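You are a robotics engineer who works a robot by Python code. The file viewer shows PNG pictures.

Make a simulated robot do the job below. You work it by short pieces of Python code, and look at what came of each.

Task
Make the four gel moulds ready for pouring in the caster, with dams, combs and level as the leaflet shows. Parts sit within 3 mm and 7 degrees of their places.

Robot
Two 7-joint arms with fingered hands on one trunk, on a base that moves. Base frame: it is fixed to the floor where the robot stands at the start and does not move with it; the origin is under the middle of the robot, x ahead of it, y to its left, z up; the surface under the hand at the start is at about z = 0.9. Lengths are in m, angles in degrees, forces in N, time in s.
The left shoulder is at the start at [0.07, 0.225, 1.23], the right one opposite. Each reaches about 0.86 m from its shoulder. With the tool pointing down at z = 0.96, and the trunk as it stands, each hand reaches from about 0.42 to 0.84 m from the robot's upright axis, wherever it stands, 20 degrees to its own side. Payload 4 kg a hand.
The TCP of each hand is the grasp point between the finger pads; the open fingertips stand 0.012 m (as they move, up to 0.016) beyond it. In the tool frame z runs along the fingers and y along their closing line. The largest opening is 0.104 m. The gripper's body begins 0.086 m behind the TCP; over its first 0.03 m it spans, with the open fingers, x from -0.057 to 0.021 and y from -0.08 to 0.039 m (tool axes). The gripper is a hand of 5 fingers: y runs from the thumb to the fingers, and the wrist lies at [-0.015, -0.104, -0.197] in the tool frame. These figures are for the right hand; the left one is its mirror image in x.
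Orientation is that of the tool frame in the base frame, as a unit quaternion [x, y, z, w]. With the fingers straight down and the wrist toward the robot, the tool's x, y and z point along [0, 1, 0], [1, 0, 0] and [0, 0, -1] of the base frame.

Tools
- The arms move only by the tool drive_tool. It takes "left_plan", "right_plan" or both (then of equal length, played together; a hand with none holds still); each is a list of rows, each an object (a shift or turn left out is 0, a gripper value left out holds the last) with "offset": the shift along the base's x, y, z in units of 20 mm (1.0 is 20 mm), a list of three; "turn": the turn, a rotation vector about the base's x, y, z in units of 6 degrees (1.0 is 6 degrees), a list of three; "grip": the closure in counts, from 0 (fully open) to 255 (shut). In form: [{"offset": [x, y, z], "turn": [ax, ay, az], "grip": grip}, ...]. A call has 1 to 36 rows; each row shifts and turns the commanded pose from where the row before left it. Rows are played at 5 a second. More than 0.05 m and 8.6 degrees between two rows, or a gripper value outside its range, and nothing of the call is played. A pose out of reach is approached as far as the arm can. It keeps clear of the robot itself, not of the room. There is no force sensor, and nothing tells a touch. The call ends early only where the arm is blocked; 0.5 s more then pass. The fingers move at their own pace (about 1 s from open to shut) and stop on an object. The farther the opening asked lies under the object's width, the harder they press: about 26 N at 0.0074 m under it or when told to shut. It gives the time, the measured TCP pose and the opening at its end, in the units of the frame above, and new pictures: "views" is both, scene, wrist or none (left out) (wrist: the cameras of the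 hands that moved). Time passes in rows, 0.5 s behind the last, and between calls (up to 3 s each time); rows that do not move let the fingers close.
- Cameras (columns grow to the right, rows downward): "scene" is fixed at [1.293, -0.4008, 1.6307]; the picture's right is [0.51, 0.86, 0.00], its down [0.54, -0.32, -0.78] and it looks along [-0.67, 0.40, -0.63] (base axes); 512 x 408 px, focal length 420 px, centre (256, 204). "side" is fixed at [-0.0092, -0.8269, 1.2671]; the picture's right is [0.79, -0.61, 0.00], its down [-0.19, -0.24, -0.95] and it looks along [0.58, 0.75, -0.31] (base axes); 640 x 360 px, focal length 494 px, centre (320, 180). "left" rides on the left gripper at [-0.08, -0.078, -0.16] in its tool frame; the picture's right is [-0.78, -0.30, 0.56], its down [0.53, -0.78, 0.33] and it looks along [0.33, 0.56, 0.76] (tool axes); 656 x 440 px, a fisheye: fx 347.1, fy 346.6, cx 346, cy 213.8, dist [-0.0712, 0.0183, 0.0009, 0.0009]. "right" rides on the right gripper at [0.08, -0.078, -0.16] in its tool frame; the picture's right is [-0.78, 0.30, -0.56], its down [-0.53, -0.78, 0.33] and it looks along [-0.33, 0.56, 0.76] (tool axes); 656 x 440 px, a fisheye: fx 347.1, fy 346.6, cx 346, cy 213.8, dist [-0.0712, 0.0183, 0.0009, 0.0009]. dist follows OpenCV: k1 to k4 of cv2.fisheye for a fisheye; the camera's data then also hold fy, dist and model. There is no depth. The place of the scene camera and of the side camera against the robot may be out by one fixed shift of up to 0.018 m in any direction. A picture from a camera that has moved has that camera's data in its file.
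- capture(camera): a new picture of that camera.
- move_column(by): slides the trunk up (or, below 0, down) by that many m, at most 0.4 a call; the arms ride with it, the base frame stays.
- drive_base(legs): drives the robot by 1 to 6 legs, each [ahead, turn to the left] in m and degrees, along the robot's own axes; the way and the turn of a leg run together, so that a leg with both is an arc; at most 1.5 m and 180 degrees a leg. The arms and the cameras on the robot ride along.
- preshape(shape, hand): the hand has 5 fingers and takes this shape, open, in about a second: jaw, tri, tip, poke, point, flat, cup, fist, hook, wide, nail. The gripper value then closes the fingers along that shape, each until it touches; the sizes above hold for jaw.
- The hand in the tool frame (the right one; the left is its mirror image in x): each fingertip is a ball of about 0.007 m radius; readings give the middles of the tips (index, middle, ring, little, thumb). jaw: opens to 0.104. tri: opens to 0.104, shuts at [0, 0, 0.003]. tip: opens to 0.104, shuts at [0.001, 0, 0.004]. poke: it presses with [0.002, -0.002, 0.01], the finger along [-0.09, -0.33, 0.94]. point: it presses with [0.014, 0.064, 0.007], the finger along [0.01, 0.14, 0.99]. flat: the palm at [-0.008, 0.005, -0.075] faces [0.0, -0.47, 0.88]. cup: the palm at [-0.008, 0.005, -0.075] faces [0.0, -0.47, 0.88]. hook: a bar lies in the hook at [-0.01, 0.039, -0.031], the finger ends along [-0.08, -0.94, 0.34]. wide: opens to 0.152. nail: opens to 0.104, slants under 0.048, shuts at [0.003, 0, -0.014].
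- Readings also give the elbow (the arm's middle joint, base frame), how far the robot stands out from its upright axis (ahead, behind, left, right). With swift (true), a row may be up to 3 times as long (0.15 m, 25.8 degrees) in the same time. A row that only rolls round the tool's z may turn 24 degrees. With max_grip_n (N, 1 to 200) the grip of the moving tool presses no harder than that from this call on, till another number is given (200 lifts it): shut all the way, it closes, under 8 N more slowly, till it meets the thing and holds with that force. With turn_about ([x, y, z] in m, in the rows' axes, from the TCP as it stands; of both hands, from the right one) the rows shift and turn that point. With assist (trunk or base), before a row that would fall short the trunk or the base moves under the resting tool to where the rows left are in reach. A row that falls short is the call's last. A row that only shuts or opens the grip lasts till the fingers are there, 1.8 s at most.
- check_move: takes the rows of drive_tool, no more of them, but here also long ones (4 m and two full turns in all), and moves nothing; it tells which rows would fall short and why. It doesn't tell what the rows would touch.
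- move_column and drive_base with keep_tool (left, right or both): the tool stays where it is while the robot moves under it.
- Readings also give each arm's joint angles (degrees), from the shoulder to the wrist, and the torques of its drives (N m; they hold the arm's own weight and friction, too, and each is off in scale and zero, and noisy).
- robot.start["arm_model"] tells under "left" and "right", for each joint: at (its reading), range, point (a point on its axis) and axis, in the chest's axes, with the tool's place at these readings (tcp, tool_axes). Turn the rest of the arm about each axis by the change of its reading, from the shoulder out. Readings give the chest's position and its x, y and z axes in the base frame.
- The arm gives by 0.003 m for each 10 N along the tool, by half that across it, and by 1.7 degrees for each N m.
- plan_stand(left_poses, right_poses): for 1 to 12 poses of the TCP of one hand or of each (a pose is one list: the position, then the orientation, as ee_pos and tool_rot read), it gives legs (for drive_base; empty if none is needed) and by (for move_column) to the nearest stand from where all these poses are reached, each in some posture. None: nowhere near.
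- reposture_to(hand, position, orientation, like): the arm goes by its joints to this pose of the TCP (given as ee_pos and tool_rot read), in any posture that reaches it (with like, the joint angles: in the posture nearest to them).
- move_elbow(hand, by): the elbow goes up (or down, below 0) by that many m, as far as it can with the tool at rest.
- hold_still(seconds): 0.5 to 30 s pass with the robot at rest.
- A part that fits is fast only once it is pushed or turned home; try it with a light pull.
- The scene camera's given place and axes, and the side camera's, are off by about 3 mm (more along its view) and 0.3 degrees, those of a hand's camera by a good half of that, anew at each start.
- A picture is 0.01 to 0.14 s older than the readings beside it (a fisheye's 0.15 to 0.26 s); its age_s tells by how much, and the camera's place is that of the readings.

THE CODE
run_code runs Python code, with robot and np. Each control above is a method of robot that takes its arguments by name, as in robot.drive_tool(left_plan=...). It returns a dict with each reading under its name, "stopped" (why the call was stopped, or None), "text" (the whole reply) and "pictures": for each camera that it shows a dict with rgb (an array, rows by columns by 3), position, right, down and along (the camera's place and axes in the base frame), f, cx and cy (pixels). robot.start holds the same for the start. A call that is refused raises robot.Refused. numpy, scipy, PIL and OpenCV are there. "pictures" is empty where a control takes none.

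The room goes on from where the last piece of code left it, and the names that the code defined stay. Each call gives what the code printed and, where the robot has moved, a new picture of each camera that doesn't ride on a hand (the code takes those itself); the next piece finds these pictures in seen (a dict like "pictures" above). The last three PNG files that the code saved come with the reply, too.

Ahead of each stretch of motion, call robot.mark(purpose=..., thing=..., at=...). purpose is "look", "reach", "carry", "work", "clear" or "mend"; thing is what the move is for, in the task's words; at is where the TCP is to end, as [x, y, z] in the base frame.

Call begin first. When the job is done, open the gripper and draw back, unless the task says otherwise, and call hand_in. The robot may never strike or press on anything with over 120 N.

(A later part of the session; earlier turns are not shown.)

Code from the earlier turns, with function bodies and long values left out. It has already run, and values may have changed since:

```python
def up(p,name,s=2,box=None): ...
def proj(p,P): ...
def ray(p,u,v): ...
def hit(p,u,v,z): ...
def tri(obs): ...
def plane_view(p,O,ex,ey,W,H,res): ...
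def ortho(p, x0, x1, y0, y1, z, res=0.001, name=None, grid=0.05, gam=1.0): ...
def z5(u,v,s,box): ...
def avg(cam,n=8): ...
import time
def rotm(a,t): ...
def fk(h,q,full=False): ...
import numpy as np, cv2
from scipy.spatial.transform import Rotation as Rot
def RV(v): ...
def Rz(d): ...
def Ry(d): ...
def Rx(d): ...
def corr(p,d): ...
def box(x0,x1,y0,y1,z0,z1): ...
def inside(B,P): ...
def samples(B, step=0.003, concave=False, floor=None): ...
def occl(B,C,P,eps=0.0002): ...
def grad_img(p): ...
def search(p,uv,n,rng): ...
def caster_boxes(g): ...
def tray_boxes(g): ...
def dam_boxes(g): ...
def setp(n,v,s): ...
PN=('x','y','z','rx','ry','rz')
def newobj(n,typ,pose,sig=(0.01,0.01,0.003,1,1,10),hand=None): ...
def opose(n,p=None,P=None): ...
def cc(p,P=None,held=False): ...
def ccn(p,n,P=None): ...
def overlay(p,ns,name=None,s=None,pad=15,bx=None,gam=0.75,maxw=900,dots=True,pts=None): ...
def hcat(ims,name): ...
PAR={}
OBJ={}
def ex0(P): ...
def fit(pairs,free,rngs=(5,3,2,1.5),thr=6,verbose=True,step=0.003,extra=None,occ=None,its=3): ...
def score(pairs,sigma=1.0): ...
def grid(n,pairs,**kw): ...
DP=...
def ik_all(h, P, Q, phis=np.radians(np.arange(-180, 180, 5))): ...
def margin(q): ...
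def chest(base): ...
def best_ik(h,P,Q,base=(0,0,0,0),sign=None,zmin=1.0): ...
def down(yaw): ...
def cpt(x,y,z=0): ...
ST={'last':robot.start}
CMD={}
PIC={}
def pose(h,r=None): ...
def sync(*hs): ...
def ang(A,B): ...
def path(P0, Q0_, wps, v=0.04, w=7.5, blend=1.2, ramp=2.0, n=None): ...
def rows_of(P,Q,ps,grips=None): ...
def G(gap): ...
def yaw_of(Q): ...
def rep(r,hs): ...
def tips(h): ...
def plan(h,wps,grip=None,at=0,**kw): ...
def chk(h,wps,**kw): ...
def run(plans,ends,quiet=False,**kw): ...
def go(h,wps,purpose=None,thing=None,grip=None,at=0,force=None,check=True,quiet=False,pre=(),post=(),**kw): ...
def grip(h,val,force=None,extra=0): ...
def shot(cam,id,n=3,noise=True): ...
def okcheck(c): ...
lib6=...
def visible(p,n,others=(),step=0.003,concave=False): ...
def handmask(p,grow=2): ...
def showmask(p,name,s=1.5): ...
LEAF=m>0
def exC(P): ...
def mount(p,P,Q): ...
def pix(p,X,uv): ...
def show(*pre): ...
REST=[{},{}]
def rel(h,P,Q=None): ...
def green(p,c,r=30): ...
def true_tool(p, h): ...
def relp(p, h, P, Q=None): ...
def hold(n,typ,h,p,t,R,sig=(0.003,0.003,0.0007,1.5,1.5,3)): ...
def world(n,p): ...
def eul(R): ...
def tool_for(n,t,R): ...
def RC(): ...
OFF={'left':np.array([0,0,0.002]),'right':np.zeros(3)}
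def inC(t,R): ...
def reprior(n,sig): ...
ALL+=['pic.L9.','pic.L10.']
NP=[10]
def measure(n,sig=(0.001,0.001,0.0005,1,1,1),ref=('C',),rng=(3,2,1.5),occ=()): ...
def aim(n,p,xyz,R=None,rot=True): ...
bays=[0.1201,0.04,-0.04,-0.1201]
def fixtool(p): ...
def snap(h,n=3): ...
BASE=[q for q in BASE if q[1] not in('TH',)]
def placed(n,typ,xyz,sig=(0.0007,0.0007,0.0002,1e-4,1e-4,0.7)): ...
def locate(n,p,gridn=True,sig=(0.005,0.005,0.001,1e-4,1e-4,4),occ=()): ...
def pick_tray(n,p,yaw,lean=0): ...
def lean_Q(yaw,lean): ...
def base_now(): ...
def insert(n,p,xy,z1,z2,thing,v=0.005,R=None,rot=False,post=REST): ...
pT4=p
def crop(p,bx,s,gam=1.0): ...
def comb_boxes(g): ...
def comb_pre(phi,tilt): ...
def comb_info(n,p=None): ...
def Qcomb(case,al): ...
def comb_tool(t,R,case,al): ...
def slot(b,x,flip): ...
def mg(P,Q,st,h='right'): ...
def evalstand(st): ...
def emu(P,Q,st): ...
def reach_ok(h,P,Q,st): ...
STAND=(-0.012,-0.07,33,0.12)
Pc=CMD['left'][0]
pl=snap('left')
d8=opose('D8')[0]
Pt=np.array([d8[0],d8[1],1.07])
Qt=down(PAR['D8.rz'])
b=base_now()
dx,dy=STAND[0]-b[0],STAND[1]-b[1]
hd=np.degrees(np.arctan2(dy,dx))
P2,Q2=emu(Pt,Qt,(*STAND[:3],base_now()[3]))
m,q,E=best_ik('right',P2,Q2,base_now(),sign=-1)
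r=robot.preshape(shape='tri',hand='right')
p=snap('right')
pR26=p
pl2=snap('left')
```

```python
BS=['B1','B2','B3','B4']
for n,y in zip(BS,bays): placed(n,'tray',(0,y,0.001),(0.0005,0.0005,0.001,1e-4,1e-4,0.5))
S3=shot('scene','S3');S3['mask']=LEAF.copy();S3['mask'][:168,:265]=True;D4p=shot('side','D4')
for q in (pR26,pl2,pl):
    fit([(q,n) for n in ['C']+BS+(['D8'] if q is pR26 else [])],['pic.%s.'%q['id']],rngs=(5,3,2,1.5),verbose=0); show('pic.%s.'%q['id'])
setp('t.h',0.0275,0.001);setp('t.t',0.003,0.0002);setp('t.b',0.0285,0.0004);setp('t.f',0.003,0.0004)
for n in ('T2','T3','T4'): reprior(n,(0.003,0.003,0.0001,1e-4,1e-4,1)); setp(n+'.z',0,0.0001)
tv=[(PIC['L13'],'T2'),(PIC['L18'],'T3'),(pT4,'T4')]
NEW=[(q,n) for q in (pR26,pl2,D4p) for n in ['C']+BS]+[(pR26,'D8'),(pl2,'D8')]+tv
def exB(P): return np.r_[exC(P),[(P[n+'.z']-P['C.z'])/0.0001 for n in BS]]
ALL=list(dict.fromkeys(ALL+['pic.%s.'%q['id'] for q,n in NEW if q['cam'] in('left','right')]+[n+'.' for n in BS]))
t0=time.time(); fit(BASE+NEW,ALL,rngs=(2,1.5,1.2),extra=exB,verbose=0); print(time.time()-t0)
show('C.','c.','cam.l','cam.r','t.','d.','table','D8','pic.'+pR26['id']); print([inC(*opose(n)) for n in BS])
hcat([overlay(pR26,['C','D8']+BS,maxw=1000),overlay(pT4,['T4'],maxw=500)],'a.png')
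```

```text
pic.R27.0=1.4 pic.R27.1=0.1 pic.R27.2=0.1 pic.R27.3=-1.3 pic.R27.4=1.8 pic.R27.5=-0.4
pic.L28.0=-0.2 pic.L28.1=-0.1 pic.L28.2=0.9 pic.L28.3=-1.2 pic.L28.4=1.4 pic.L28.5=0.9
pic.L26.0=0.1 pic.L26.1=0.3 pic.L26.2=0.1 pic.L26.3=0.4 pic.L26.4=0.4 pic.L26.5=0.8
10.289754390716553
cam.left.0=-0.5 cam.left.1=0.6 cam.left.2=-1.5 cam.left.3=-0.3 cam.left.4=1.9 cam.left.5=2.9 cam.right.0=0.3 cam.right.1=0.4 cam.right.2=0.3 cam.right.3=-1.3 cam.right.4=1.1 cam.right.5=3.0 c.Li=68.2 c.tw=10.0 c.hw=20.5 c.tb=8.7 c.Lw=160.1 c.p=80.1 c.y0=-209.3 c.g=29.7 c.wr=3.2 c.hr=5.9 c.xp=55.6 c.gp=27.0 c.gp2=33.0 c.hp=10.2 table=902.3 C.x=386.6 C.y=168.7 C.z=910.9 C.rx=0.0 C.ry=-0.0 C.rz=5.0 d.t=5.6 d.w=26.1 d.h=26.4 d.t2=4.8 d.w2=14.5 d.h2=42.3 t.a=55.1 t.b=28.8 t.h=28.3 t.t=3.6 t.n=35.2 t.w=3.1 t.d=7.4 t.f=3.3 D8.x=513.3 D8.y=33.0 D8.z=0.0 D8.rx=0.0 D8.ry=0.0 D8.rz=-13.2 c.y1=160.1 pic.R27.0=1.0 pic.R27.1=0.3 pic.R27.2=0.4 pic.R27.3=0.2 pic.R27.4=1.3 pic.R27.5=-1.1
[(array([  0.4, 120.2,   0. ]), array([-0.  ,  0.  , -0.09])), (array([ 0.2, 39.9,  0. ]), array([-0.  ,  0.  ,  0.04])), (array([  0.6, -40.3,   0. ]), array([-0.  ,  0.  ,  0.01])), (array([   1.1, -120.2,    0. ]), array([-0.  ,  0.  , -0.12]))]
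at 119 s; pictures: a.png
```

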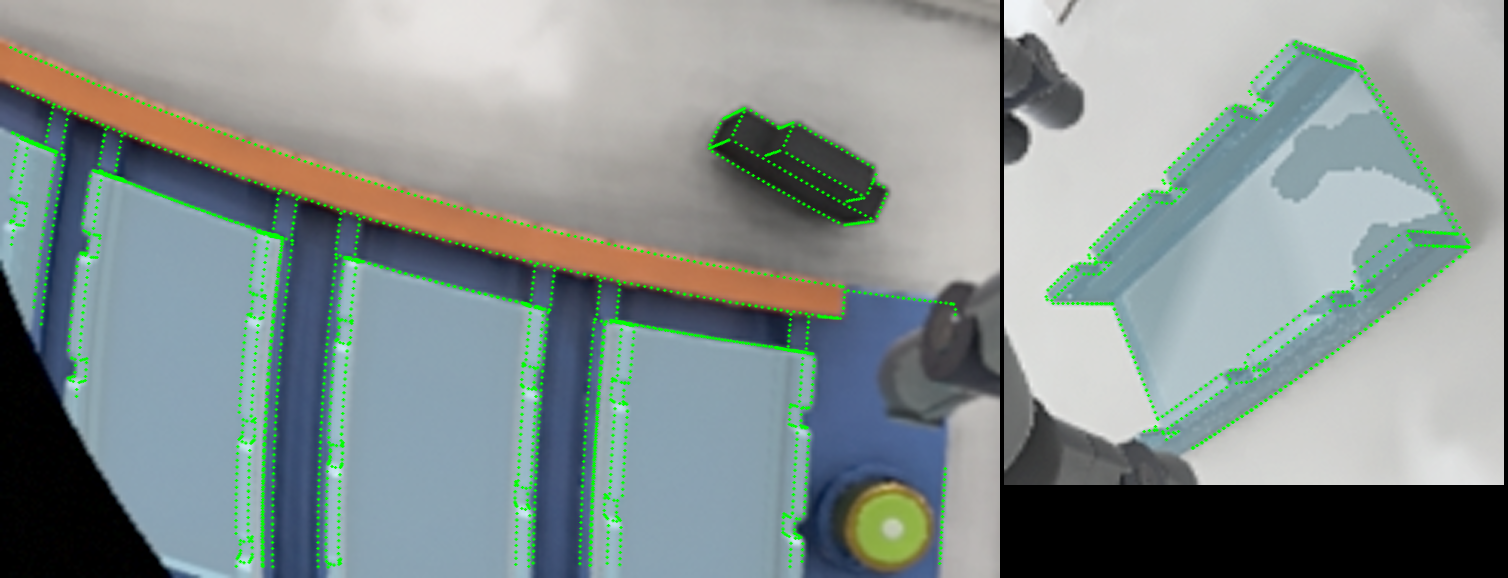

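```python
def dam_grasp(n,flip=0,lean=0):
    t,R=opose(n); Q=down(PAR[n+'.rz']+180*flip)@Ry(lean); return t+[0,0,0.0355]-Q@[0,-0.001,0.0035],Q
def dam_inhand(n,tg,Q):
    t,R=opose(n)
    if (Q.T@R)[1,0]<0: R=R@Rz(180)
    newobj('DH','dam',(*((t-tg)@Q),0,0,0),(0.002,0.002,0.0015,2,2,3),hand='right'); OBJ['DH']['pre']=Q.T@R
tg,Q=dam_grasp('D8')
a=relp(pR26,'right',tg,Q)
go('right',[(a[0]+[0,0,0.04],a[1]),(a[0],a[1],2)],'reach','dam',grip=G(0.032))
print(tips('right')[[0,1,4]].tolist())
grip('right',255,force=8,extra=2); print(tips('right')[[0,1,4]].tolist())
dam_inhand('D8',tg,Q); q=snap('right')
hcat([overlay(q,['DH'],bx=(250,200,430,360),maxw=750,gam=0.55),overlay(q,['DH'],bx=(250,200,430,360),maxw=750,gam=0.55,dots=False)],'a.png')
```

```text
right t=120.7 P=[0.512  0.0327 0.9413] yaw -13.0 gap 30.9 err [-0.7 -1.2  1.1] mm 0.3 deg q=[83, 35, -122, 108, 42, -84, 138] elbow z 1.31
[[0.0091, 0.0236, 0.0035], [-0.0092, 0.0229, 0.004], [-0.0004, -0.0242, 0.0028]]
right t=122.4 P=[0.5119 0.0329 0.9415] yaw -13.0 gap 7.7 err [-0.8 -1.   1.3] mm 0.3 deg q=[83, 35, -122, 108, 42, -84, 138] elbow z 1.31
[[0.0091, 0.0122, 0.0039], [-0.0079, 0.0114, 0.0039], [0.0001, -0.0107, 0.0026]]
at 122 s; pictures: scene, side, a.png
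```

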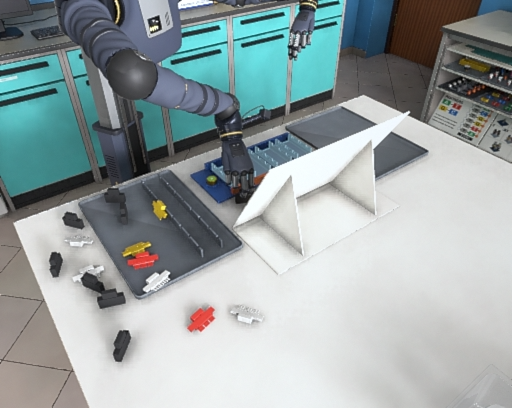

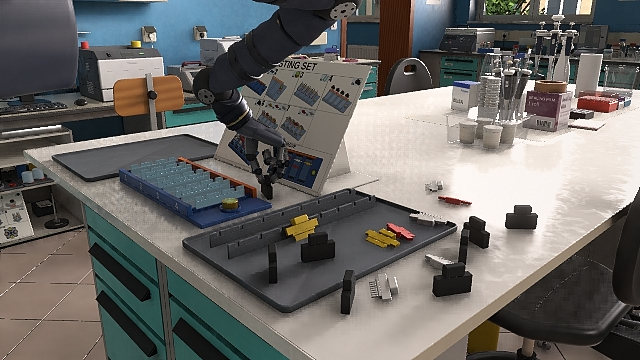

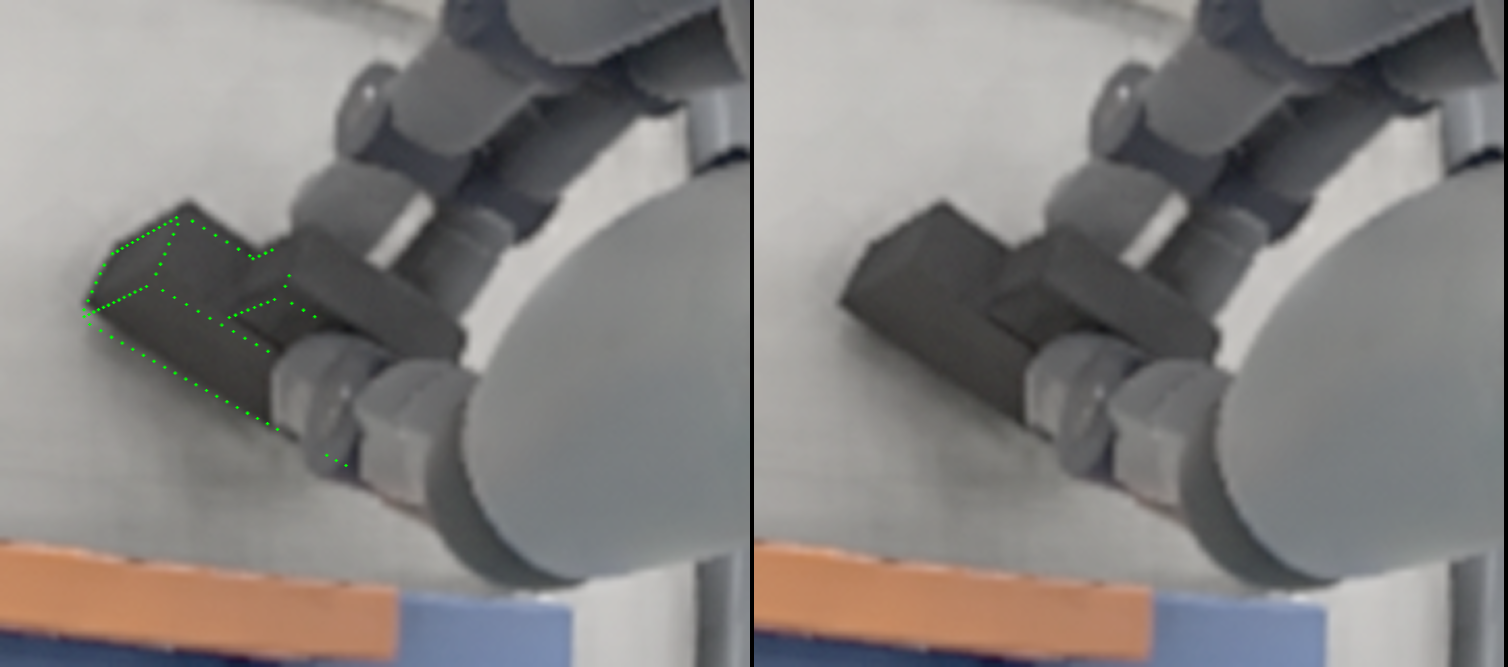

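```python
exec(lib6.split("def handmask")[1].split("def showmask")[0].join(["def handmask",""]).replace("grow=2","grow=2,fingers=True").replace("for i in range(4):","for i in range(4 if fingers else 0):"))
def heldview(p):
    q=dict(p); return handmask(q,grow=1,fingers=False)
fit([(q,n) for n in ['C']+BS],['pic.%s.'%q['id']],rngs=(4,3,2,1.5),occ=['DH'],verbose=0); show('pic.%s.'%q['id'])
# height in hand from the table
t,R=world('DH',q); tl=opose('DH')[0]; setp('DH.z',tl[2]+(t[2]-PAR['table']),0.0005); reprior('DH',(0.002,0.002,0.0005,2,2,3))
qh=heldview(q); fit([(qh,'DH')],['DH.'],rngs=(3,2,1.5),thr=3,step=0.002); print(world('DH',q)[0],eul(world('DH',q)[1]))
overlay(qh,['DH'],'a.png',bx=(260,230,380,330),maxw=700,gam=0.55)
def dam_slot(b,s): return (s*0.0619,bays[b])
def near_R(n,p,R):
    Rw=world(n,p)[1]; return R if (Rw.T@R)[0,0]>0 else R@Rz(180)
```

```text
pic.R29.0=0.2 pic.R29.1=-0.7 pic.R29.2=-0.5 pic.R29.3=1.2 pic.R29.4=1.9 pic.R29.5=-0.2
R29/DH n102 m0.23
DH.x=0.3(0.3) DH.y=-0.7(0.3) DH.z=39.6(0.5) DH.rx=0.2(0.7) DH.ry=1.9(0.5) DH.rz=-3.9(0.8)
[0.51352763 0.03333197 0.90231496] [  0.34   1.72 -17.08]
at 122 s; pictures: a.png
```

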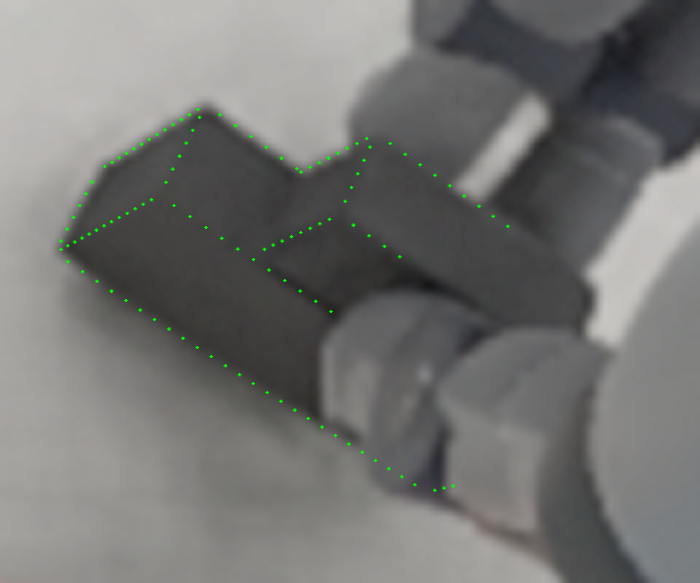

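```python
TH_POLY=np.array([(318,425),(320,338),(345,306),(400,288),(470,299),(500,321),(560,323),(596,335),(612,220),(700,50),(1400,50),(1400,900),(600,700),(545,590),(520,540),(440,502),(372,480),(360,448)])/5.833+[260,230]
def heldview(p,poly=None):
    q=dict(p); m=np.zeros((440,656),np.uint8); cv2.fillPoly(m,[np.round((TH_POLY if poly is None else poly)*8).astype(np.int32)],1,shift=3)
    q['mask']=cv2.dilate(m,np.ones((5,5),np.uint8))>0; return q
def snap(h,n=3):
    NP[0]+=1; p=handmask(fixtool(shot(h,h[0].upper()+str(NP[0]),n)))
    if h=='right' and HELD[0] is not None: p['mask']=p['mask']|heldview(p,HELD[0])['mask']
    return p
HELD=[TH_POLY]
qh=heldview(q); fit([(qh,'DH')],['DH.'],rngs=(2,1.5),thr=3,step=0.002); print(world('DH',q)[0],eul(world('DH',q)[1]))
Ph,Qh=tool_for('DH',cpt(*dam_slot(3,1),0.032),near_R('DH',q,RC())); print(Ph,yaw_of(Qh)); Ph=Ph-OFF['right']; Pc,Qc=CMD['right']
go('right',[(Pc+[0,0,0.03],None,1.5),(Pc+[-0.005,0.002,0.052],None),(Ph+[0,0,0.012],Qh),(Ph,Qh,2)],'carry','dam',post=REST,blend=0.6)
def measure(n,sig=(0.001,0.001,0.0005,1,1,1),ref=None,rng=(3,2,1.5),occ=(),thr=3):
    h=OBJ[n]['hand']; p=snap(h); reprior(n,sig); p['held']=heldview(p,HELD[0])
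    fit([(p,r) for r in (ref or ['C']+BS)],['pic.%s.'%p['id']],rngs=(4,3,2,1.5),occ=[n]+list(occ),verbose=0)
    fit([(p['held'],n)],[n+'.'],rngs=rng,verbose=0,thr=thr,step=0.002,occ=list(ref or ['C']+BS)+list(occ))
    print(p['id'],'in C',*inC(*world(n,p)),'| in hand',(opose(n)[0]*1000).round(1),[round(PAR[n+'.'+k],1) for k in PN[3:]],'| pic',[round(PAR['pic.%s.%d'%(p['id'],i)]*1000,1) for i in range(6)])
    return p
p=measure('DH',sig=(0.001,0.0015,0.0004,1.5,2,2))
hcat([overlay(p['held'],['DH'],bx=(260,230,380,330),maxw=600,gam=0.55),overlay(p,['DH','C']+BS,bx=(60,170,420,440),maxw=900)],'a.png')
```

```text
R29/DH n102 m0.24
DH.x=0.3(0.3) DH.y=-0.7(0.3) DH.z=39.6(0.5) DH.rx=0.2(0.7) DH.ry=1.9(0.5) DH.rz=-3.7(0.8)
[0.5135895  0.033318   0.90231629] [  0.39   1.72 -16.86]
[0.45817697 0.05436029 0.98251374] 8.717628318303438
right t=124.5 P=[0.4597 0.0536 0.9821] yaw 8.6 gap 7.7 err [ 1.5 -0.8 -0.4] mm 0.2 deg q=[88, 34, -124, 122, 34, -84, 130] elbow z 1.33
R30 in C [  63.7 -121.2   32. ] [ 0.09 -0.56  0.05] | in hand [ 0.3 -0.5 39.6] [0.3, 1.4, -3.6] | pic [-0.2, -0.1, 0.4, 0.9, -0.2, -0.5]
at 125 s; pictures: scene, side, a.png
```

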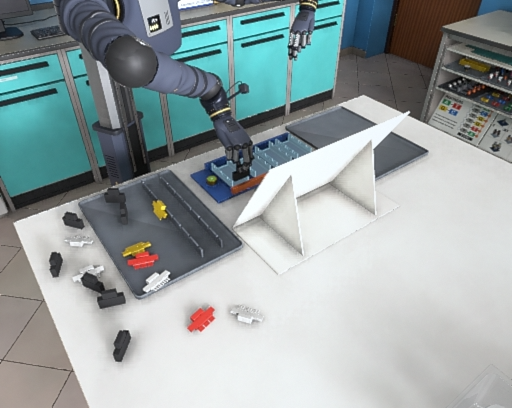

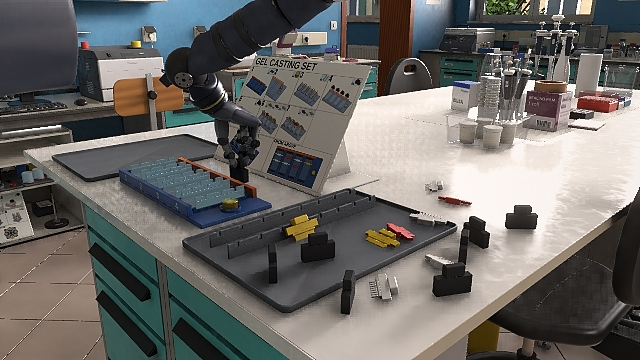

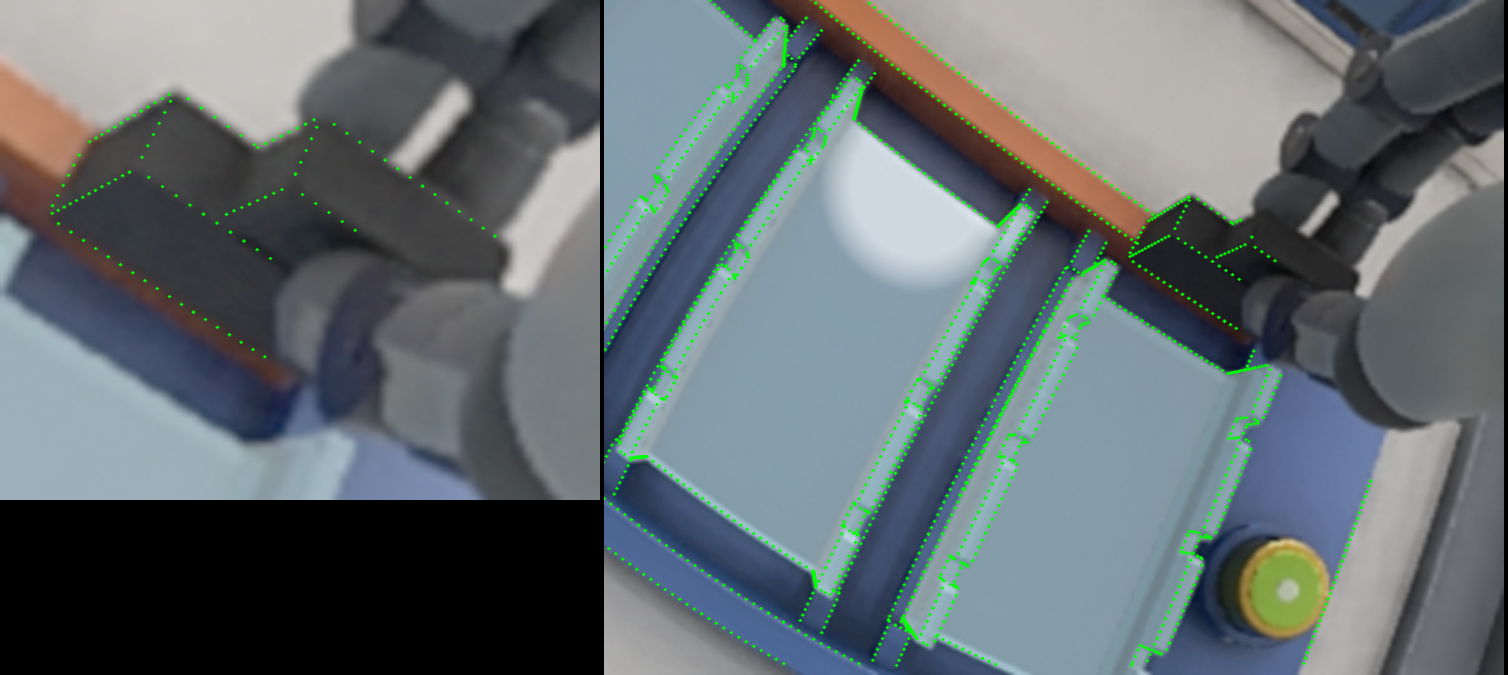

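```python
go('right',[aim('DH',p,(0.0627,bays[3],0.0230),rot=False)],'carry','dam',v=0.005,post=REST)
p=measure('DH',sig=(0.0005,0.0008,0.0003,0.7,1,1))
hcat([overlay(p['held'],['DH'],bx=(250,230,380,340),maxw=600,gam=0.55),overlay(p,['DH','C']+BS,bx=(250,230,380,340),maxw=600,gam=0.55,dots=False)],'a.png')
```

```text
right t=125.8 P=[0.457  0.0562 0.9747] yaw 8.6 gap 7.7 err [-0.1  0.9  1.2] mm 0.2 deg q=[87, 34, -125, 121, 34, -84, 130] elbow z 1.33
R31 in C [  63.2 -119.8   24. ] [ 0.11 -0.56 -0.17] | in hand [ 0.4 -0.5 39.6] [0.3, 1.4, -3.7] | pic [-0.5, 0.7, -0.3, 1.0, -1.6, -2.1]
at 126 s; pictures: scene, side, a.png
```

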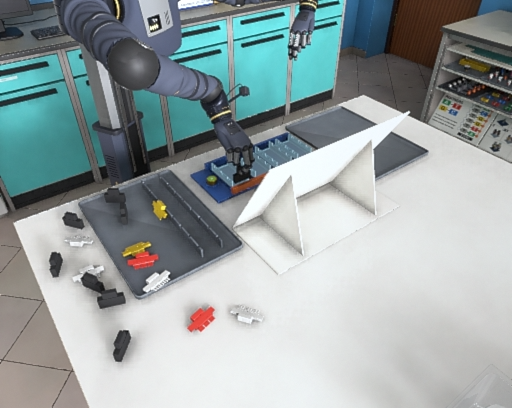

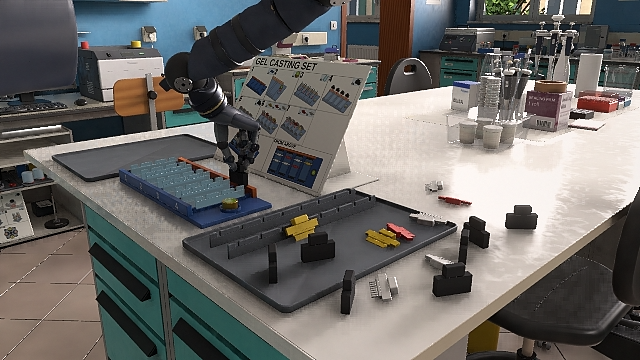

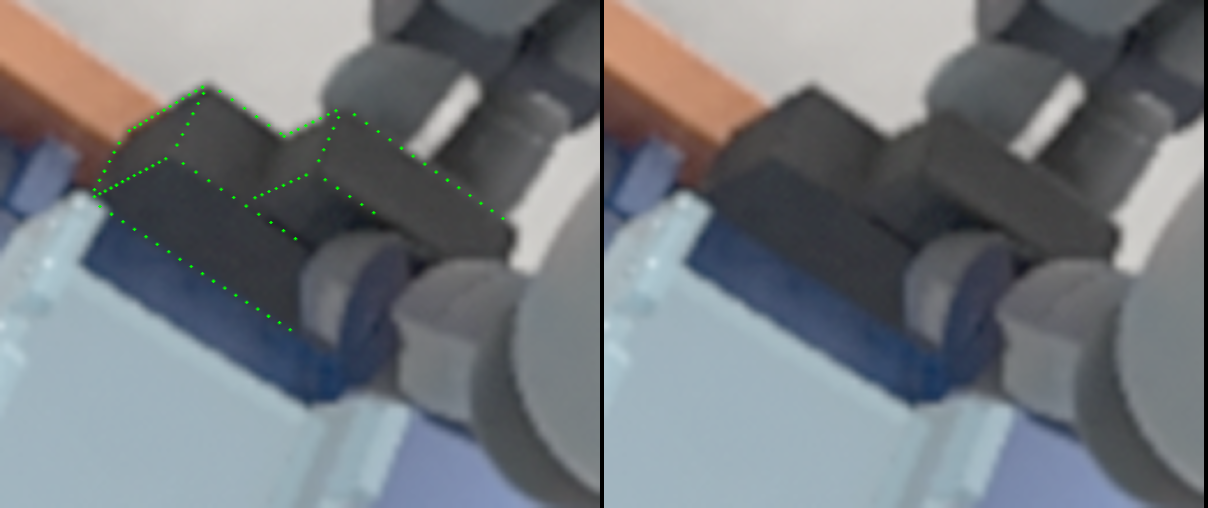

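```python
def torq(h='right'): return np.array(ST['last'][h+'_joint torques'])
print(torq())
insert('DH',p,(0.0618,bays[3]),0.023,0.0125,'dam',v=0.004)
print(torq())
p=measure('DH',sig=(0.0005,0.0008,0.0005,0.7,1,1))
hcat([overlay(p['held'],['DH'],bx=(250,230,380,340),maxw=600,gam=0.55),overlay(p,['DH','C']+BS,bx=(250,230,380,340),maxw=600,gam=0.55,dots=False)],'a.png')
```

```text
[13.24 -0.57  4.91  0.53 -0.73 -0.48 -0.05]
right t=127.7 P=[0.4557 0.056  0.9627] yaw 8.6 gap 7.7 err [0.  1.1 0.7] mm 0.2 deg q=[85, 33, -125, 120, 32, -84, 131] elbow z 1.32
[13.5  -1.05  5.55  0.93 -0.76 -0.43 -0.08]
R32 in C [  61.5 -120.3   11.9] [ 0.25 -0.81 -0.69] | in hand [ 0.3 -0.2 39.6] [0.4, 1.2, -4.2] | pic [0.4, 0.5, -0.7, 0.6, -0.8, -1.8]
at 128 s; pictures: scene, side, a.png
```

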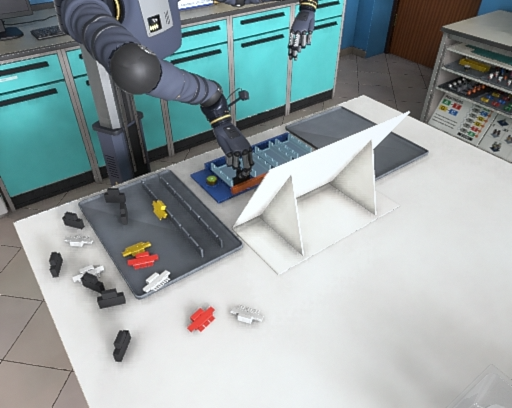

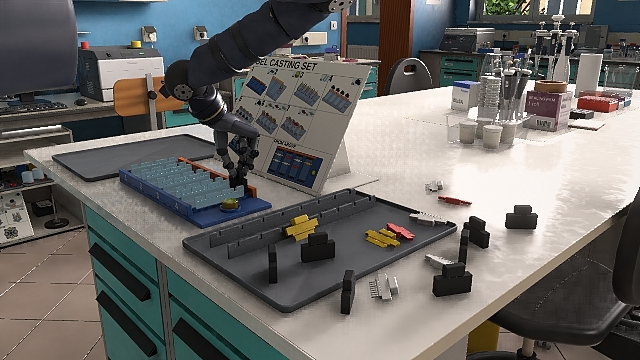

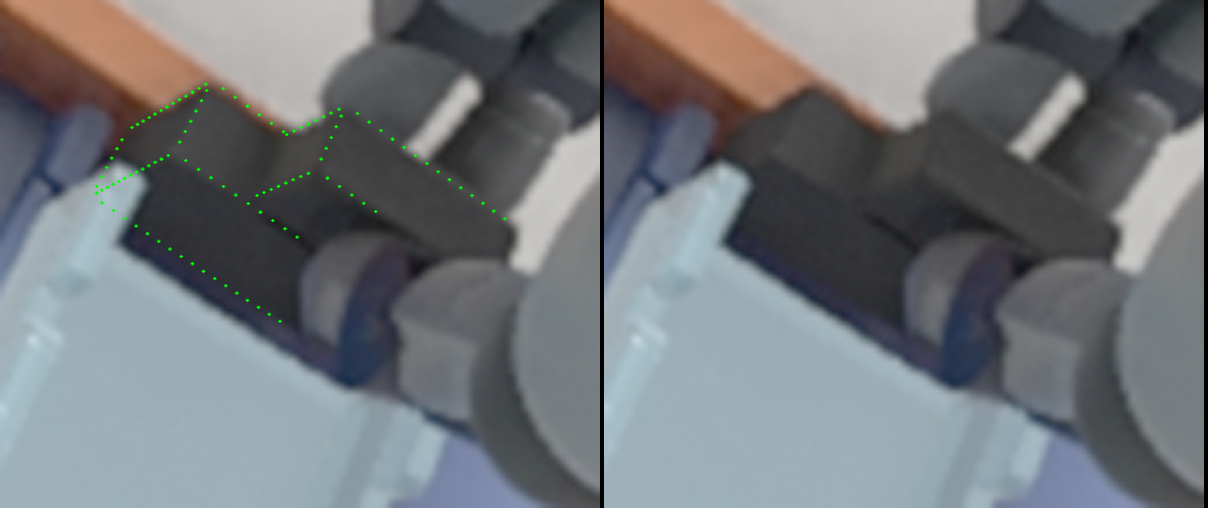

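```python
go('right',[aim('DH',p,(0.0619,bays[3],-0.0005),rot=False)],'carry','dam',v=0.004,post=REST); print(torq())
p=measure('DH',sig=(0.0005,0.0008,0.0005,0.7,1,1))
hcat([overlay(p['held'],['DH'],bx=(250,220,380,340),maxw=600,gam=0.55),overlay(p,['DH','C']+BS,bx=(250,220,380,340),maxw=600,gam=0.55,dots=False)],'a.png')
st=base_now()
for n in DP: print(n,[round(PAR[n+'.rz']+k) for k in (0,180)],[best_ik('right',*dam_grasp(n,f),st,sign=-1)[:2] for f in (0,1)])
print([best_ik('right',cpt(0.062*s,bays[i],0.039),down(8),st,sign=-1)[:2] for i in range(4) for s in (1,-1)])
```

```text
right t=129.4 P=[0.456  0.0542 0.9513] yaw 8.4 gap 8.5 err [-0.  -0.9  1.7] mm 0.5 deg q=[84, 32, -126, 118, 31, -83, 132] elbow z 1.31
[12.86 -0.65  4.63  0.51 -0.38 -0.37 -0.19]
R33 in C [  62.5 -119.8    0.6] [ 0.32 -0.54 -0.41] | in hand [ 0.3 -0.4 39.6] [0.4, 1.5, -3.9] | pic [0.3, 0.8, 0.5, 0.9, -0.1, -1.6]
D1 [-32, 148] [(-3, array([-52., -12.,  18., 147., -20., -69.,  50.])), (22, array([  67.,   99., -117.,  122.,  110.,  -53., -114.]))]
D2 [73, 253] [(22, array([-31.,  13.,  49., 122.,  67., -91., -65.])), (10, array([  81.,   74., -127.,  123.,   72.,  -91., -162.]))]
D3 [-49, 131] [(6, array([ 70.,   0., 140., 138.,  -0., -68., -83.])), (29, array([  65.,  109., -118.,  103.,  130.,  -57., -135.]))]
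D4 [67, 247] [(29, array([-37.,  39.,  56.,  83.,  88., -83., -82.])), (28, array([ 74.,   5., 117., 100., -99., -41.,  53.]))]
D5 [-56, 124] [(34, array([-32.,  93., -13., 102.,  42., -64., 130.])), (29, array([  39.,   76.,  -70.,   45.,  133.,  -86., -136.]))]
D6 [-14, 166] [(52, array([ -4.,  92., -40.,  92.,  35., -34.,  94.])), (-99, None)]
D7 [52, 232] [(-99, None), (-99, None)]
D8 [-13, 167] [(29, array([  79.,   36., -117.,  107.,   40.,  -86.,  135.])), (39, array([  72.,   38., -100.,   69.,  121.,  -76., -112.]))]
[(22, array([ 63.,  -1., -91.,  69.,  29., -87., 102.])), (16, array([ 62.,  -7., -98.,  80.,  31., -99., 117.])), (33, array([  78.,   10., -112.,   89.,   43.,  -82.,  120.])), (22, array([  78.,   -1., -117.,   99.,   47.,  -93.,  138.])), (30, array([  78.,   23., -114.,  105.,   37.,  -85.,  124.])), (22, array([  82.,    7., -124.,  115.,   44.,  -93.,  148.])), (27, array([  71.,   38., -110.,  117.,   27.,  -87.,  120.])), (16, array([  81.,   17., -130.,  128.,   36.,  -97.,  152.]))]
at 129 s; pictures: scene, side, a.png
```

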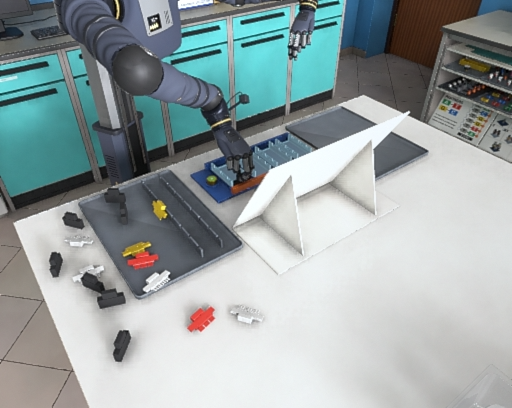

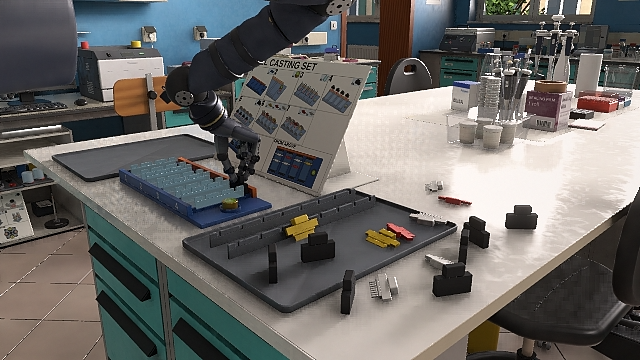

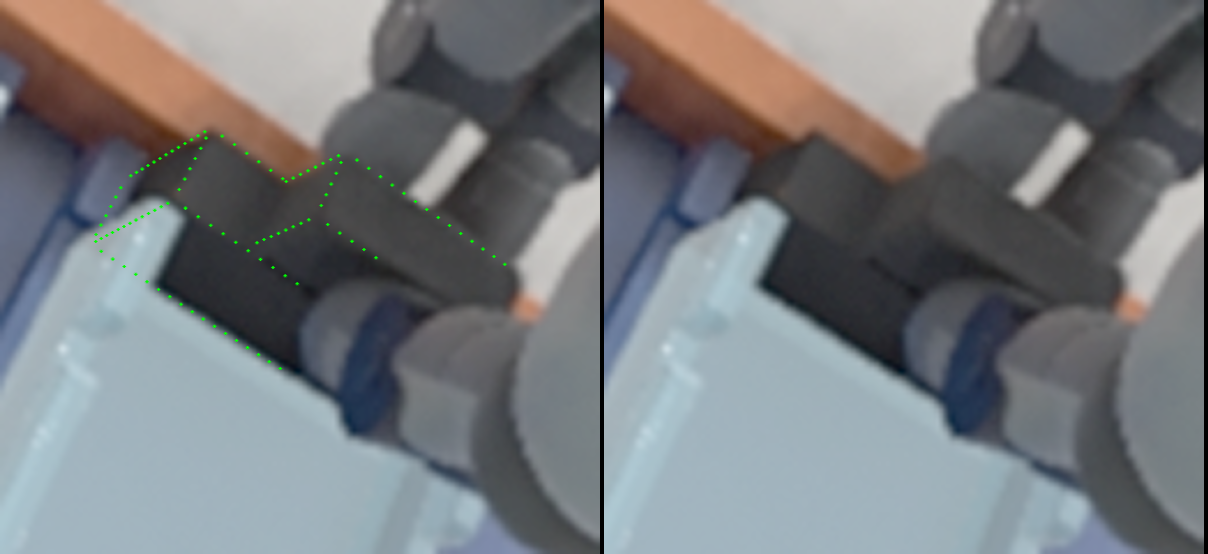

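```python
PL=[]
def release_dam(name,b,s):
    placed(name,'dam',(*dam_slot(b,s),0.0)); PL.append(name)
    robot.mark(purpose='clear',thing='dam',at=[round(float(x),4) for x in CMD['right'][0]+[0,0,0.04]])
    HELD[0]=None; grip('right',G(0.022))
def fetch_dam(n,flip=0,lean=0,via=(),zt=0.995):
    tg,Q=dam_grasp(n,flip,lean); tgc=tg-OFF['right']; Pc,Qc=CMD['right']
    go('right',[(Pc+[0,0,0.02],None,1.5),((Pc[0],Pc[1],zt),None)]+list(via)+[((tgc[0],tgc[1],zt),Q),(tgc+[0,0,0.025],Q,1.3),(tgc,Q,2)],'reach','dam',grip=G(0.032),at=4,post=[{}])
    grip('right',255,force=8,extra=2); print(tips('right')[[0,1,4]].tolist())
    assert 0.005<ST['last']['right_finger_gap']<0.012
    HELD[0]=TH_POLY; dam_inhand(n,tg,Q); q=snap('right'); qh=heldview(q)
    t,R=world('DH',q); dz=t[2]-opose(n)[0][2]; tl=opose('DH')[0]+(np.array([0,0,-dz])@Q)
    for k,v in zip('xyz',tl): setp('DH.'+k,v,0.002)
    reprior('DH',(0.003,0.002,0.0008,2,2,4)); grid('DH',[(qh,'DH')],x=np.arange(-4,5)*0.001,y=np.arange(-3,4)*0.001,rz=[-4,-2,0,2])
    fit([(qh,'DH')],['DH.'],rngs=(2.5,2,1.5),thr=3,step=0.002); return q
def carry_dam(q,b,s,turn=0,via=(),zt=1.015):
    Rw=world('DH',q)[1]; tl,Rl=opose('DH')
    R=min((RC(),RC()@Rz(180)),key=lambda R:ang(R@Rl.T,down(5+turn)))
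    Ph,Qh=tool_for('DH',cpt(*dam_slot(b,s),0.032),R); Ph=Ph-OFF['right']; Pc,Qc=CMD['right']
    go('right',[(Pc+[0,0,0.02],None,1.8),((Pc[0],Pc[1],zt),None)]+list(via)+[((Ph[0],Ph[1],zt),Qh),(Ph,Qh,2)],'carry','dam',post=REST,blend=1.0)
    p=measure('DH',sig=(0.001,0.0012,0.0006,1.5,2,2),occ=PL); return p
def showdam(p,big=True):
    hcat([overlay(p['held'],['DH'],bx=(250,220,380,340),maxw=450,gam=0.55),overlay(p,['DH','C']+BS+PL,bx=(60,130,460,440),maxw=800)],'a.png')
OFF['right']=np.array([0.0003,0,0.0007])
release_dam('F4',3,1)
q=fetch_dam('D6'); p=carry_dam(q,2,1); showdam(p)
```

```text
right t=130.9 P=[0.4569 0.0552 0.9508] yaw 8.6 gap 20.7 err [0.9 0.1 1.2] mm 0.2 deg q=[84, 32, -126, 118, 31, -83, 132] elbow z 1.31
right t=135.1 P=[ 0.6724 -0.3798  0.9421] yaw -14.0 gap 29.5 err [ 1.1 -2.   1.5] mm 0.3 deg q=[80, 92, -120, 92, 36, -35, 89] elbow z 1.34
right t=136.8 P=[ 0.6724 -0.3796  0.942 ] yaw -14.0 gap 7.8 err [ 1.1 -1.8  1.4] mm 0.3 deg q=[80, 92, -120, 92, 36, -35, 89] elbow z 1.34
[[0.0089, 0.0116, 0.0045], [-0.0081, 0.0101, 0.0044], [0.0005, -0.0118, 0.0024]]
R34/DH n107 m0.17
DH.x=1.7(0.3) DH.y=-2.7(0.4) DH.z=37.4(0.8) DH.rx=-0.3(0.6) DH.ry=2.1(0.4) DH.rz=-2.7(0.6)
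right t=141.4 P=[0.4537 0.1319 0.9818] yaw 8.0 gap 7.8 err [ 0.7 -0.7  2.2] mm 0.4 deg q=[77, 26, -109, 110, 35, -90, 121] elbow z 1.28
R35 in C [ 63.7 -40.7  32.9] [-0.3  -0.3   0.44] | in hand [ 1.8 -2.6 37.4] [-0.5, 1.9, -2.5] | pic [-0.2, -0.6, 1.2, 0.6, 2.5, -1.3]
at 141 s; pictures: scene, side, a.png
```

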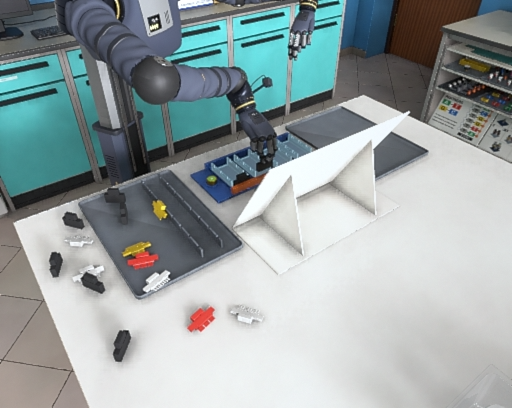

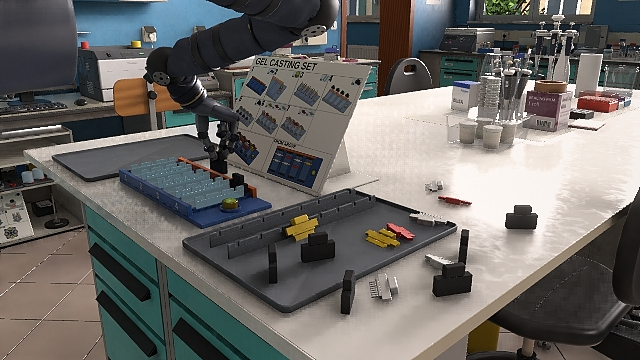

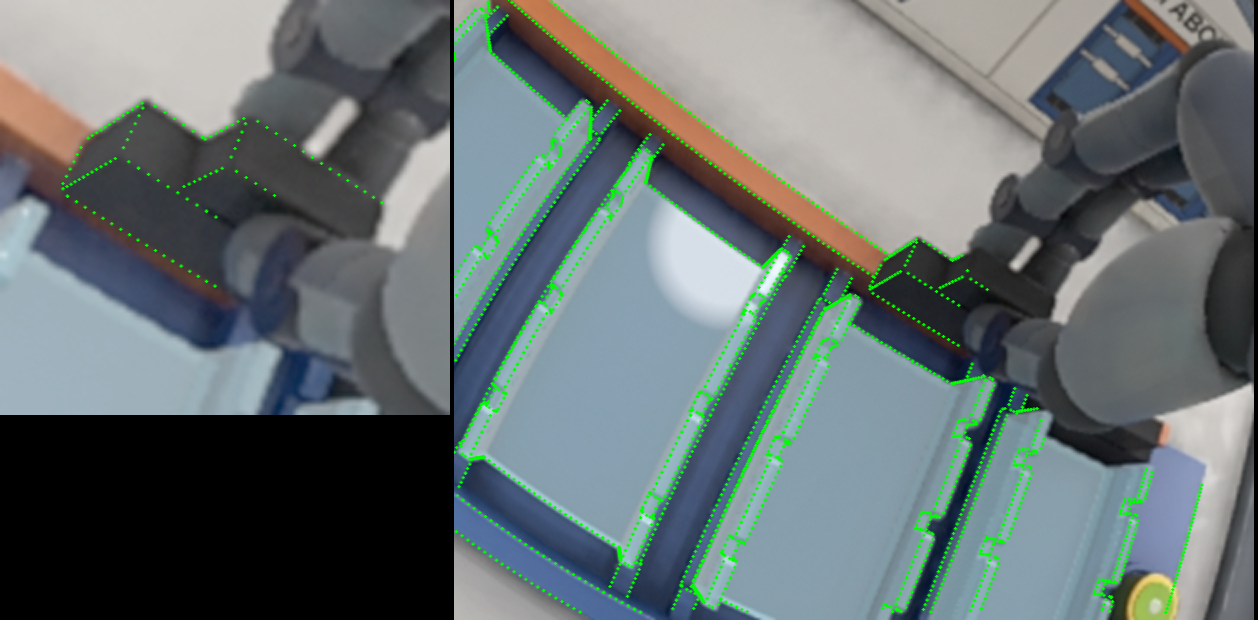

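```python
def auxviews(p,n,cams=('left','side')):
    out=[]
    for c in cams:
        if c=='left': a=snap('left',2)
        else:
            NP[0]+=1; a=shot(c,'A%d'%NP[0],2)
            for i in range(6): setp('pic.%s.%d'%(a['id'],i),0,0.0003 if i<3 else 0.0005)
        a['tool']['right']=true_tool(p,'right')
        fit([(a,r) for r in ['C']+BS+PL],['pic.%s.'%a['id']],rngs=(3,2,1.5),occ=[n],verbose=0,its=2)
        out.append(a)
    return out
def hmask_aux(a,p,r=0.0085):
    # blank out the right hand's fingers in another camera's picture
    P,Q=true_tool(p,'right'); c=cc(a); T=p['tips']['right']; m=np.zeros(a['rgb'].shape[:2],np.uint8)
    for i in (0,1,4):
        for k in np.linspace(0,1,8):
            X=P+Q@(T[i]+k*np.array([0,0.02*np.sign(T[i][1])*(1 if i<4 else 1.5),-0.04])); u=proj(c,X)[0]
            cv2.circle(m,(int(u[0]*8),int(u[1]*8)),int(8*(r+0.003*k)*c['f']/np.linalg.norm(X-c['position'])),1,-1,8,3)
    a=dict(a); a['mask']=(m>0)|(a['mask'] if a.get('mask') is not None else False); return a
def refine(n,p,sig,cams=('left','side'),verbose=1):
    ax=[hmask_aux(a,p) for a in auxviews(p,n,cams)]; reprior(n,sig)
    fit([(p['held'],n)]+[(a,n) for a in ax],[n+'.'],rngs=(2,1.5,1.2),verbose=verbose,thr=3,step=0.002,occ=['C']+BS+PL)
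    print('refined in C',*inC(*world(n,p))); return ax
ax=refine('DH',p,(0.002,0.002,0.002,1.5,2,2))
hcat([overlay(a,['DH'],maxw=450,pad=10,gam=0.6) for a in ax],'a.png'); print(p['tool']['right'][0],p['tool_read'][0],q['tool']['right'][0],q['tool_read'][0])
```

```text
R35/DH n95 m0.14 L36/DH n89 m0.31 A37/DH n102 m0.27
DH.x=1.7(0.3) DH.y=-2.4(0.4) DH.z=37.5(0.6) DH.rx=-0.4(0.6) DH.ry=1.8(0.6) DH.rz=-2.3(0.7)
refined in C [ 63.9 -40.8  32.8] [-0.24 -0.43  0.62]
[0.45361967 0.13219317 0.98171463] [0.4537 0.1319 0.9818] [ 0.67378928 -0.37931981  0.93967419] [ 0.6724 -0.3796  0.942 ]
at 141 s; pictures: a.png
```

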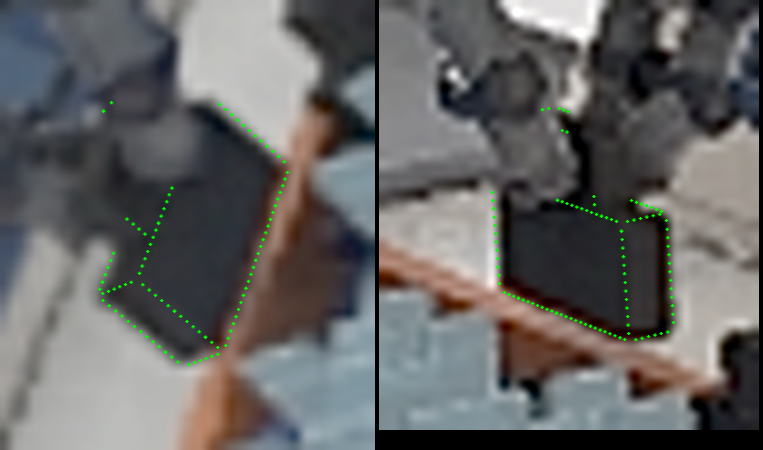

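```python
def seat_dam(p,b,s,zend=-0.0003):
    n='DH'; R=near_R(n,p,RC()); Rw=world(n,p)[1]; e=eul(R.T@Rw)
    R2=Rw@Rz(-e[2]) if abs(e[2])>0.5 else Rw
    if abs(e[1])>1.0: R2=R2@Ry(-e[1])
    if abs(e[0])>1.0: R2=R2@Rx(-e[0])
    y=bays[b]; W=[(0.0628,0.030),(0.0626,0.0255),(0.0614,0.0235),(0.0614,0.0215),(0.0616,0.0175),(0.0617,0.013),(0.0617,0.009),(0.0618,0.005),(0.0618,0.002),(0.0618,zend)]
    ps=[aim(n,p,(s*x,y,z),R2) for x,z in W]; R_=rows_of(*CMD['right'],ps); R_.insert(1,{})
    robot.mark(purpose='carry',thing='dam',at=[round(float(x),4) for x in ps[-1][0]])
    run({'right':R_+REST},{'right':ps[-1]}); print('torques',torq())
    return measure('DH',sig=(0.001,0.001,0.002,0.7,1,1),occ=PL)
p=seat_dam(p,2,1)
hcat([overlay(p['held'],['DH'],bx=(250,220,380,340),maxw=450,gam=0.55)],'a.png')
```

```text
right t=144.1 P=[0.4512 0.133  0.9494] yaw 7.2 gap 7.9 err [ 0.3 -0.2  2.8] mm 0.4 deg q=[74, 24, -111, 106, 32, -88, 123] elbow z 1.26
torques [12.94 -0.92  4.79  0.5  -0.41 -0.01 -0.06]
R38 in C [ 62.3 -40.1   1.9] [-0.07 -0.49 -0.14] | in hand [ 1.7 -2.5 37.2] [-0.4, 2.0, -2.2] | pic [0.6, 1.2, 0.9, -0.0, 1.5, -2.2]
at 144 s; pictures: scene, side, a.png
```

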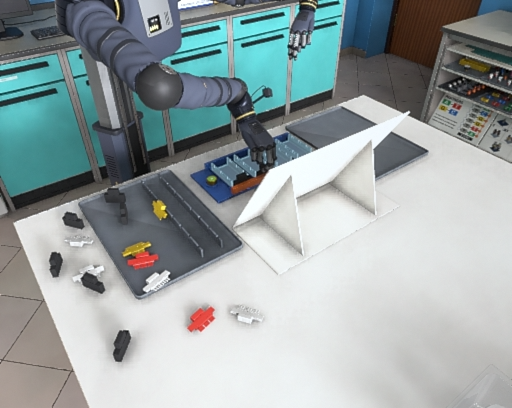

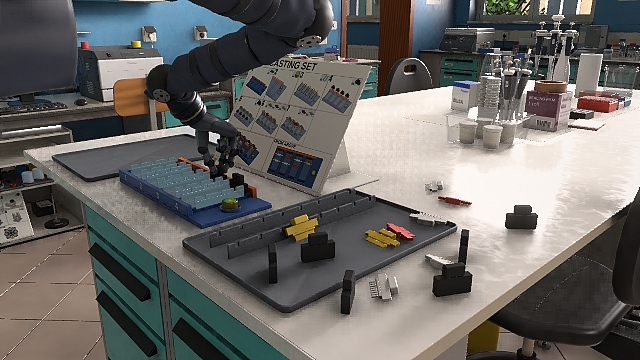

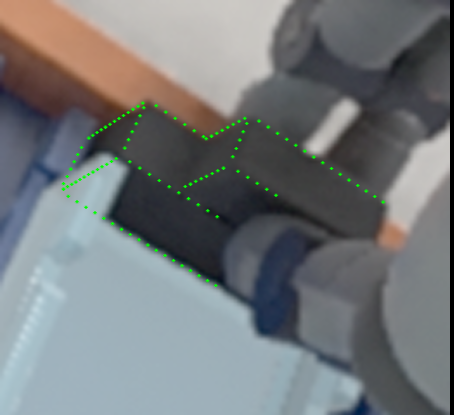

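```python
ax=refine('DH',p,(0.002,0.002,0.002,1,1,1))
reprior('F4',(0.001,0.001,0.002,1,1,1)); fit([(a,'F4') for a in ax],['F4.'],rngs=(2,1.5,1.2),thr=3,step=0.002,occ=['C','DH']+BS); print(inC(*opose('F4')))
hcat([overlay(a,['DH','F4'],maxw=600,pad=10,gam=0.6) for a in ax],'a.png')
```

```text
R38/DH n67 m0.19 L39/DH n39 m0.38 A40/DH n38 m0.18
DH.x=1.7(0.5) DH.y=-2.4(0.4) DH.z=37.6(0.9) DH.rx=-0.3(0.8) DH.ry=2.1(0.5) DH.rz=-2.1(0.6)
refined in C [ 62.5 -40.1   1.5] [ 0.06 -0.36 -0.  ]
L39/F4 n72 m0.19 A40/F4 n96 m0.14
F4.x=458.9(0.6) F4.y=55.1(0.7) F4.z=911.8(0.6) F4.rx=-0.2(0.9) F4.ry=-0.0(0.9) F4.rz=5.2(0.9)
(array([  62. , -119.6,    1. ]), array([-0.24, -0.04,  0.14]))
at 144 s; pictures: a.png
```

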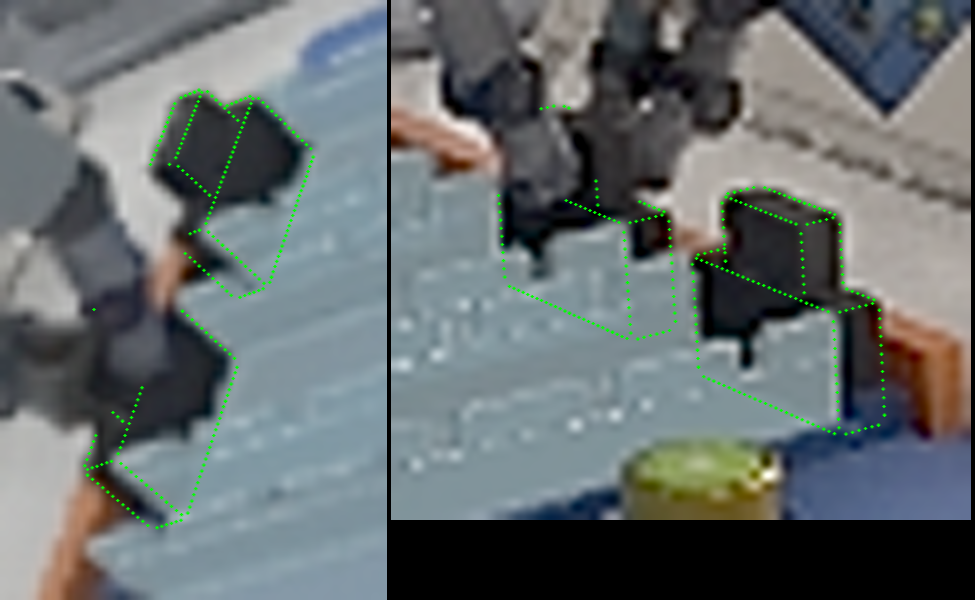

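```python
release_dam('F3',2,1)
q=fetch_dam('D5'); p=carry_dam(q,1,1); ax=refine('DH',p,(0.002,0.002,0.0015,1.5,2,2),verbose=0); showdam(p)
```

```text
right t=145.6 P=[0.4524 0.1331 0.9474] yaw 7.1 gap 20.4 err [ 1.5 -0.1  0.8] mm 0.2 deg q=[74, 24, -111, 106, 32, -88, 123] elbow z 1.26
right t=150.0 P=[ 0.6078 -0.4022  0.9418] yaw -55.8 gap 29.4 err [-0.1 -1.2  1.2] mm 0.3 deg q=[70, 92, -111, 102, 41, -66, 125] elbow z 1.34
right t=151.7 P=[ 0.6078 -0.402   0.9422] yaw -55.8 gap 5.0 err [-0.1 -1.   1.6] mm 0.3 deg q=[70, 92, -111, 102, 41, -66, 125] elbow z 1.34
[[0.0093, 0.009, 0.0038], [-0.009, 0.0102, 0.0038], [0.0, -0.0129, 0.0034]]
Traceback (most recent call last):
  File "code64", line 3, in <module>
    q=fetch_dam('D5'); p=carry_dam(q,1,1); ax=refine('DH',p,(0.002,0.002,0.0015,1.5,2,2),verbose=0); showdam(p)
  File "code60", line 11, in fetch_dam
    assert 0.005<ST['last']['right_finger_gap']<0.012
           ^^^^^^^^^^^^^^^^^^^^^^^^^^^^^^^^^^^^^^^^^^
AssertionError
at 152 s; pictures: scene, side
```

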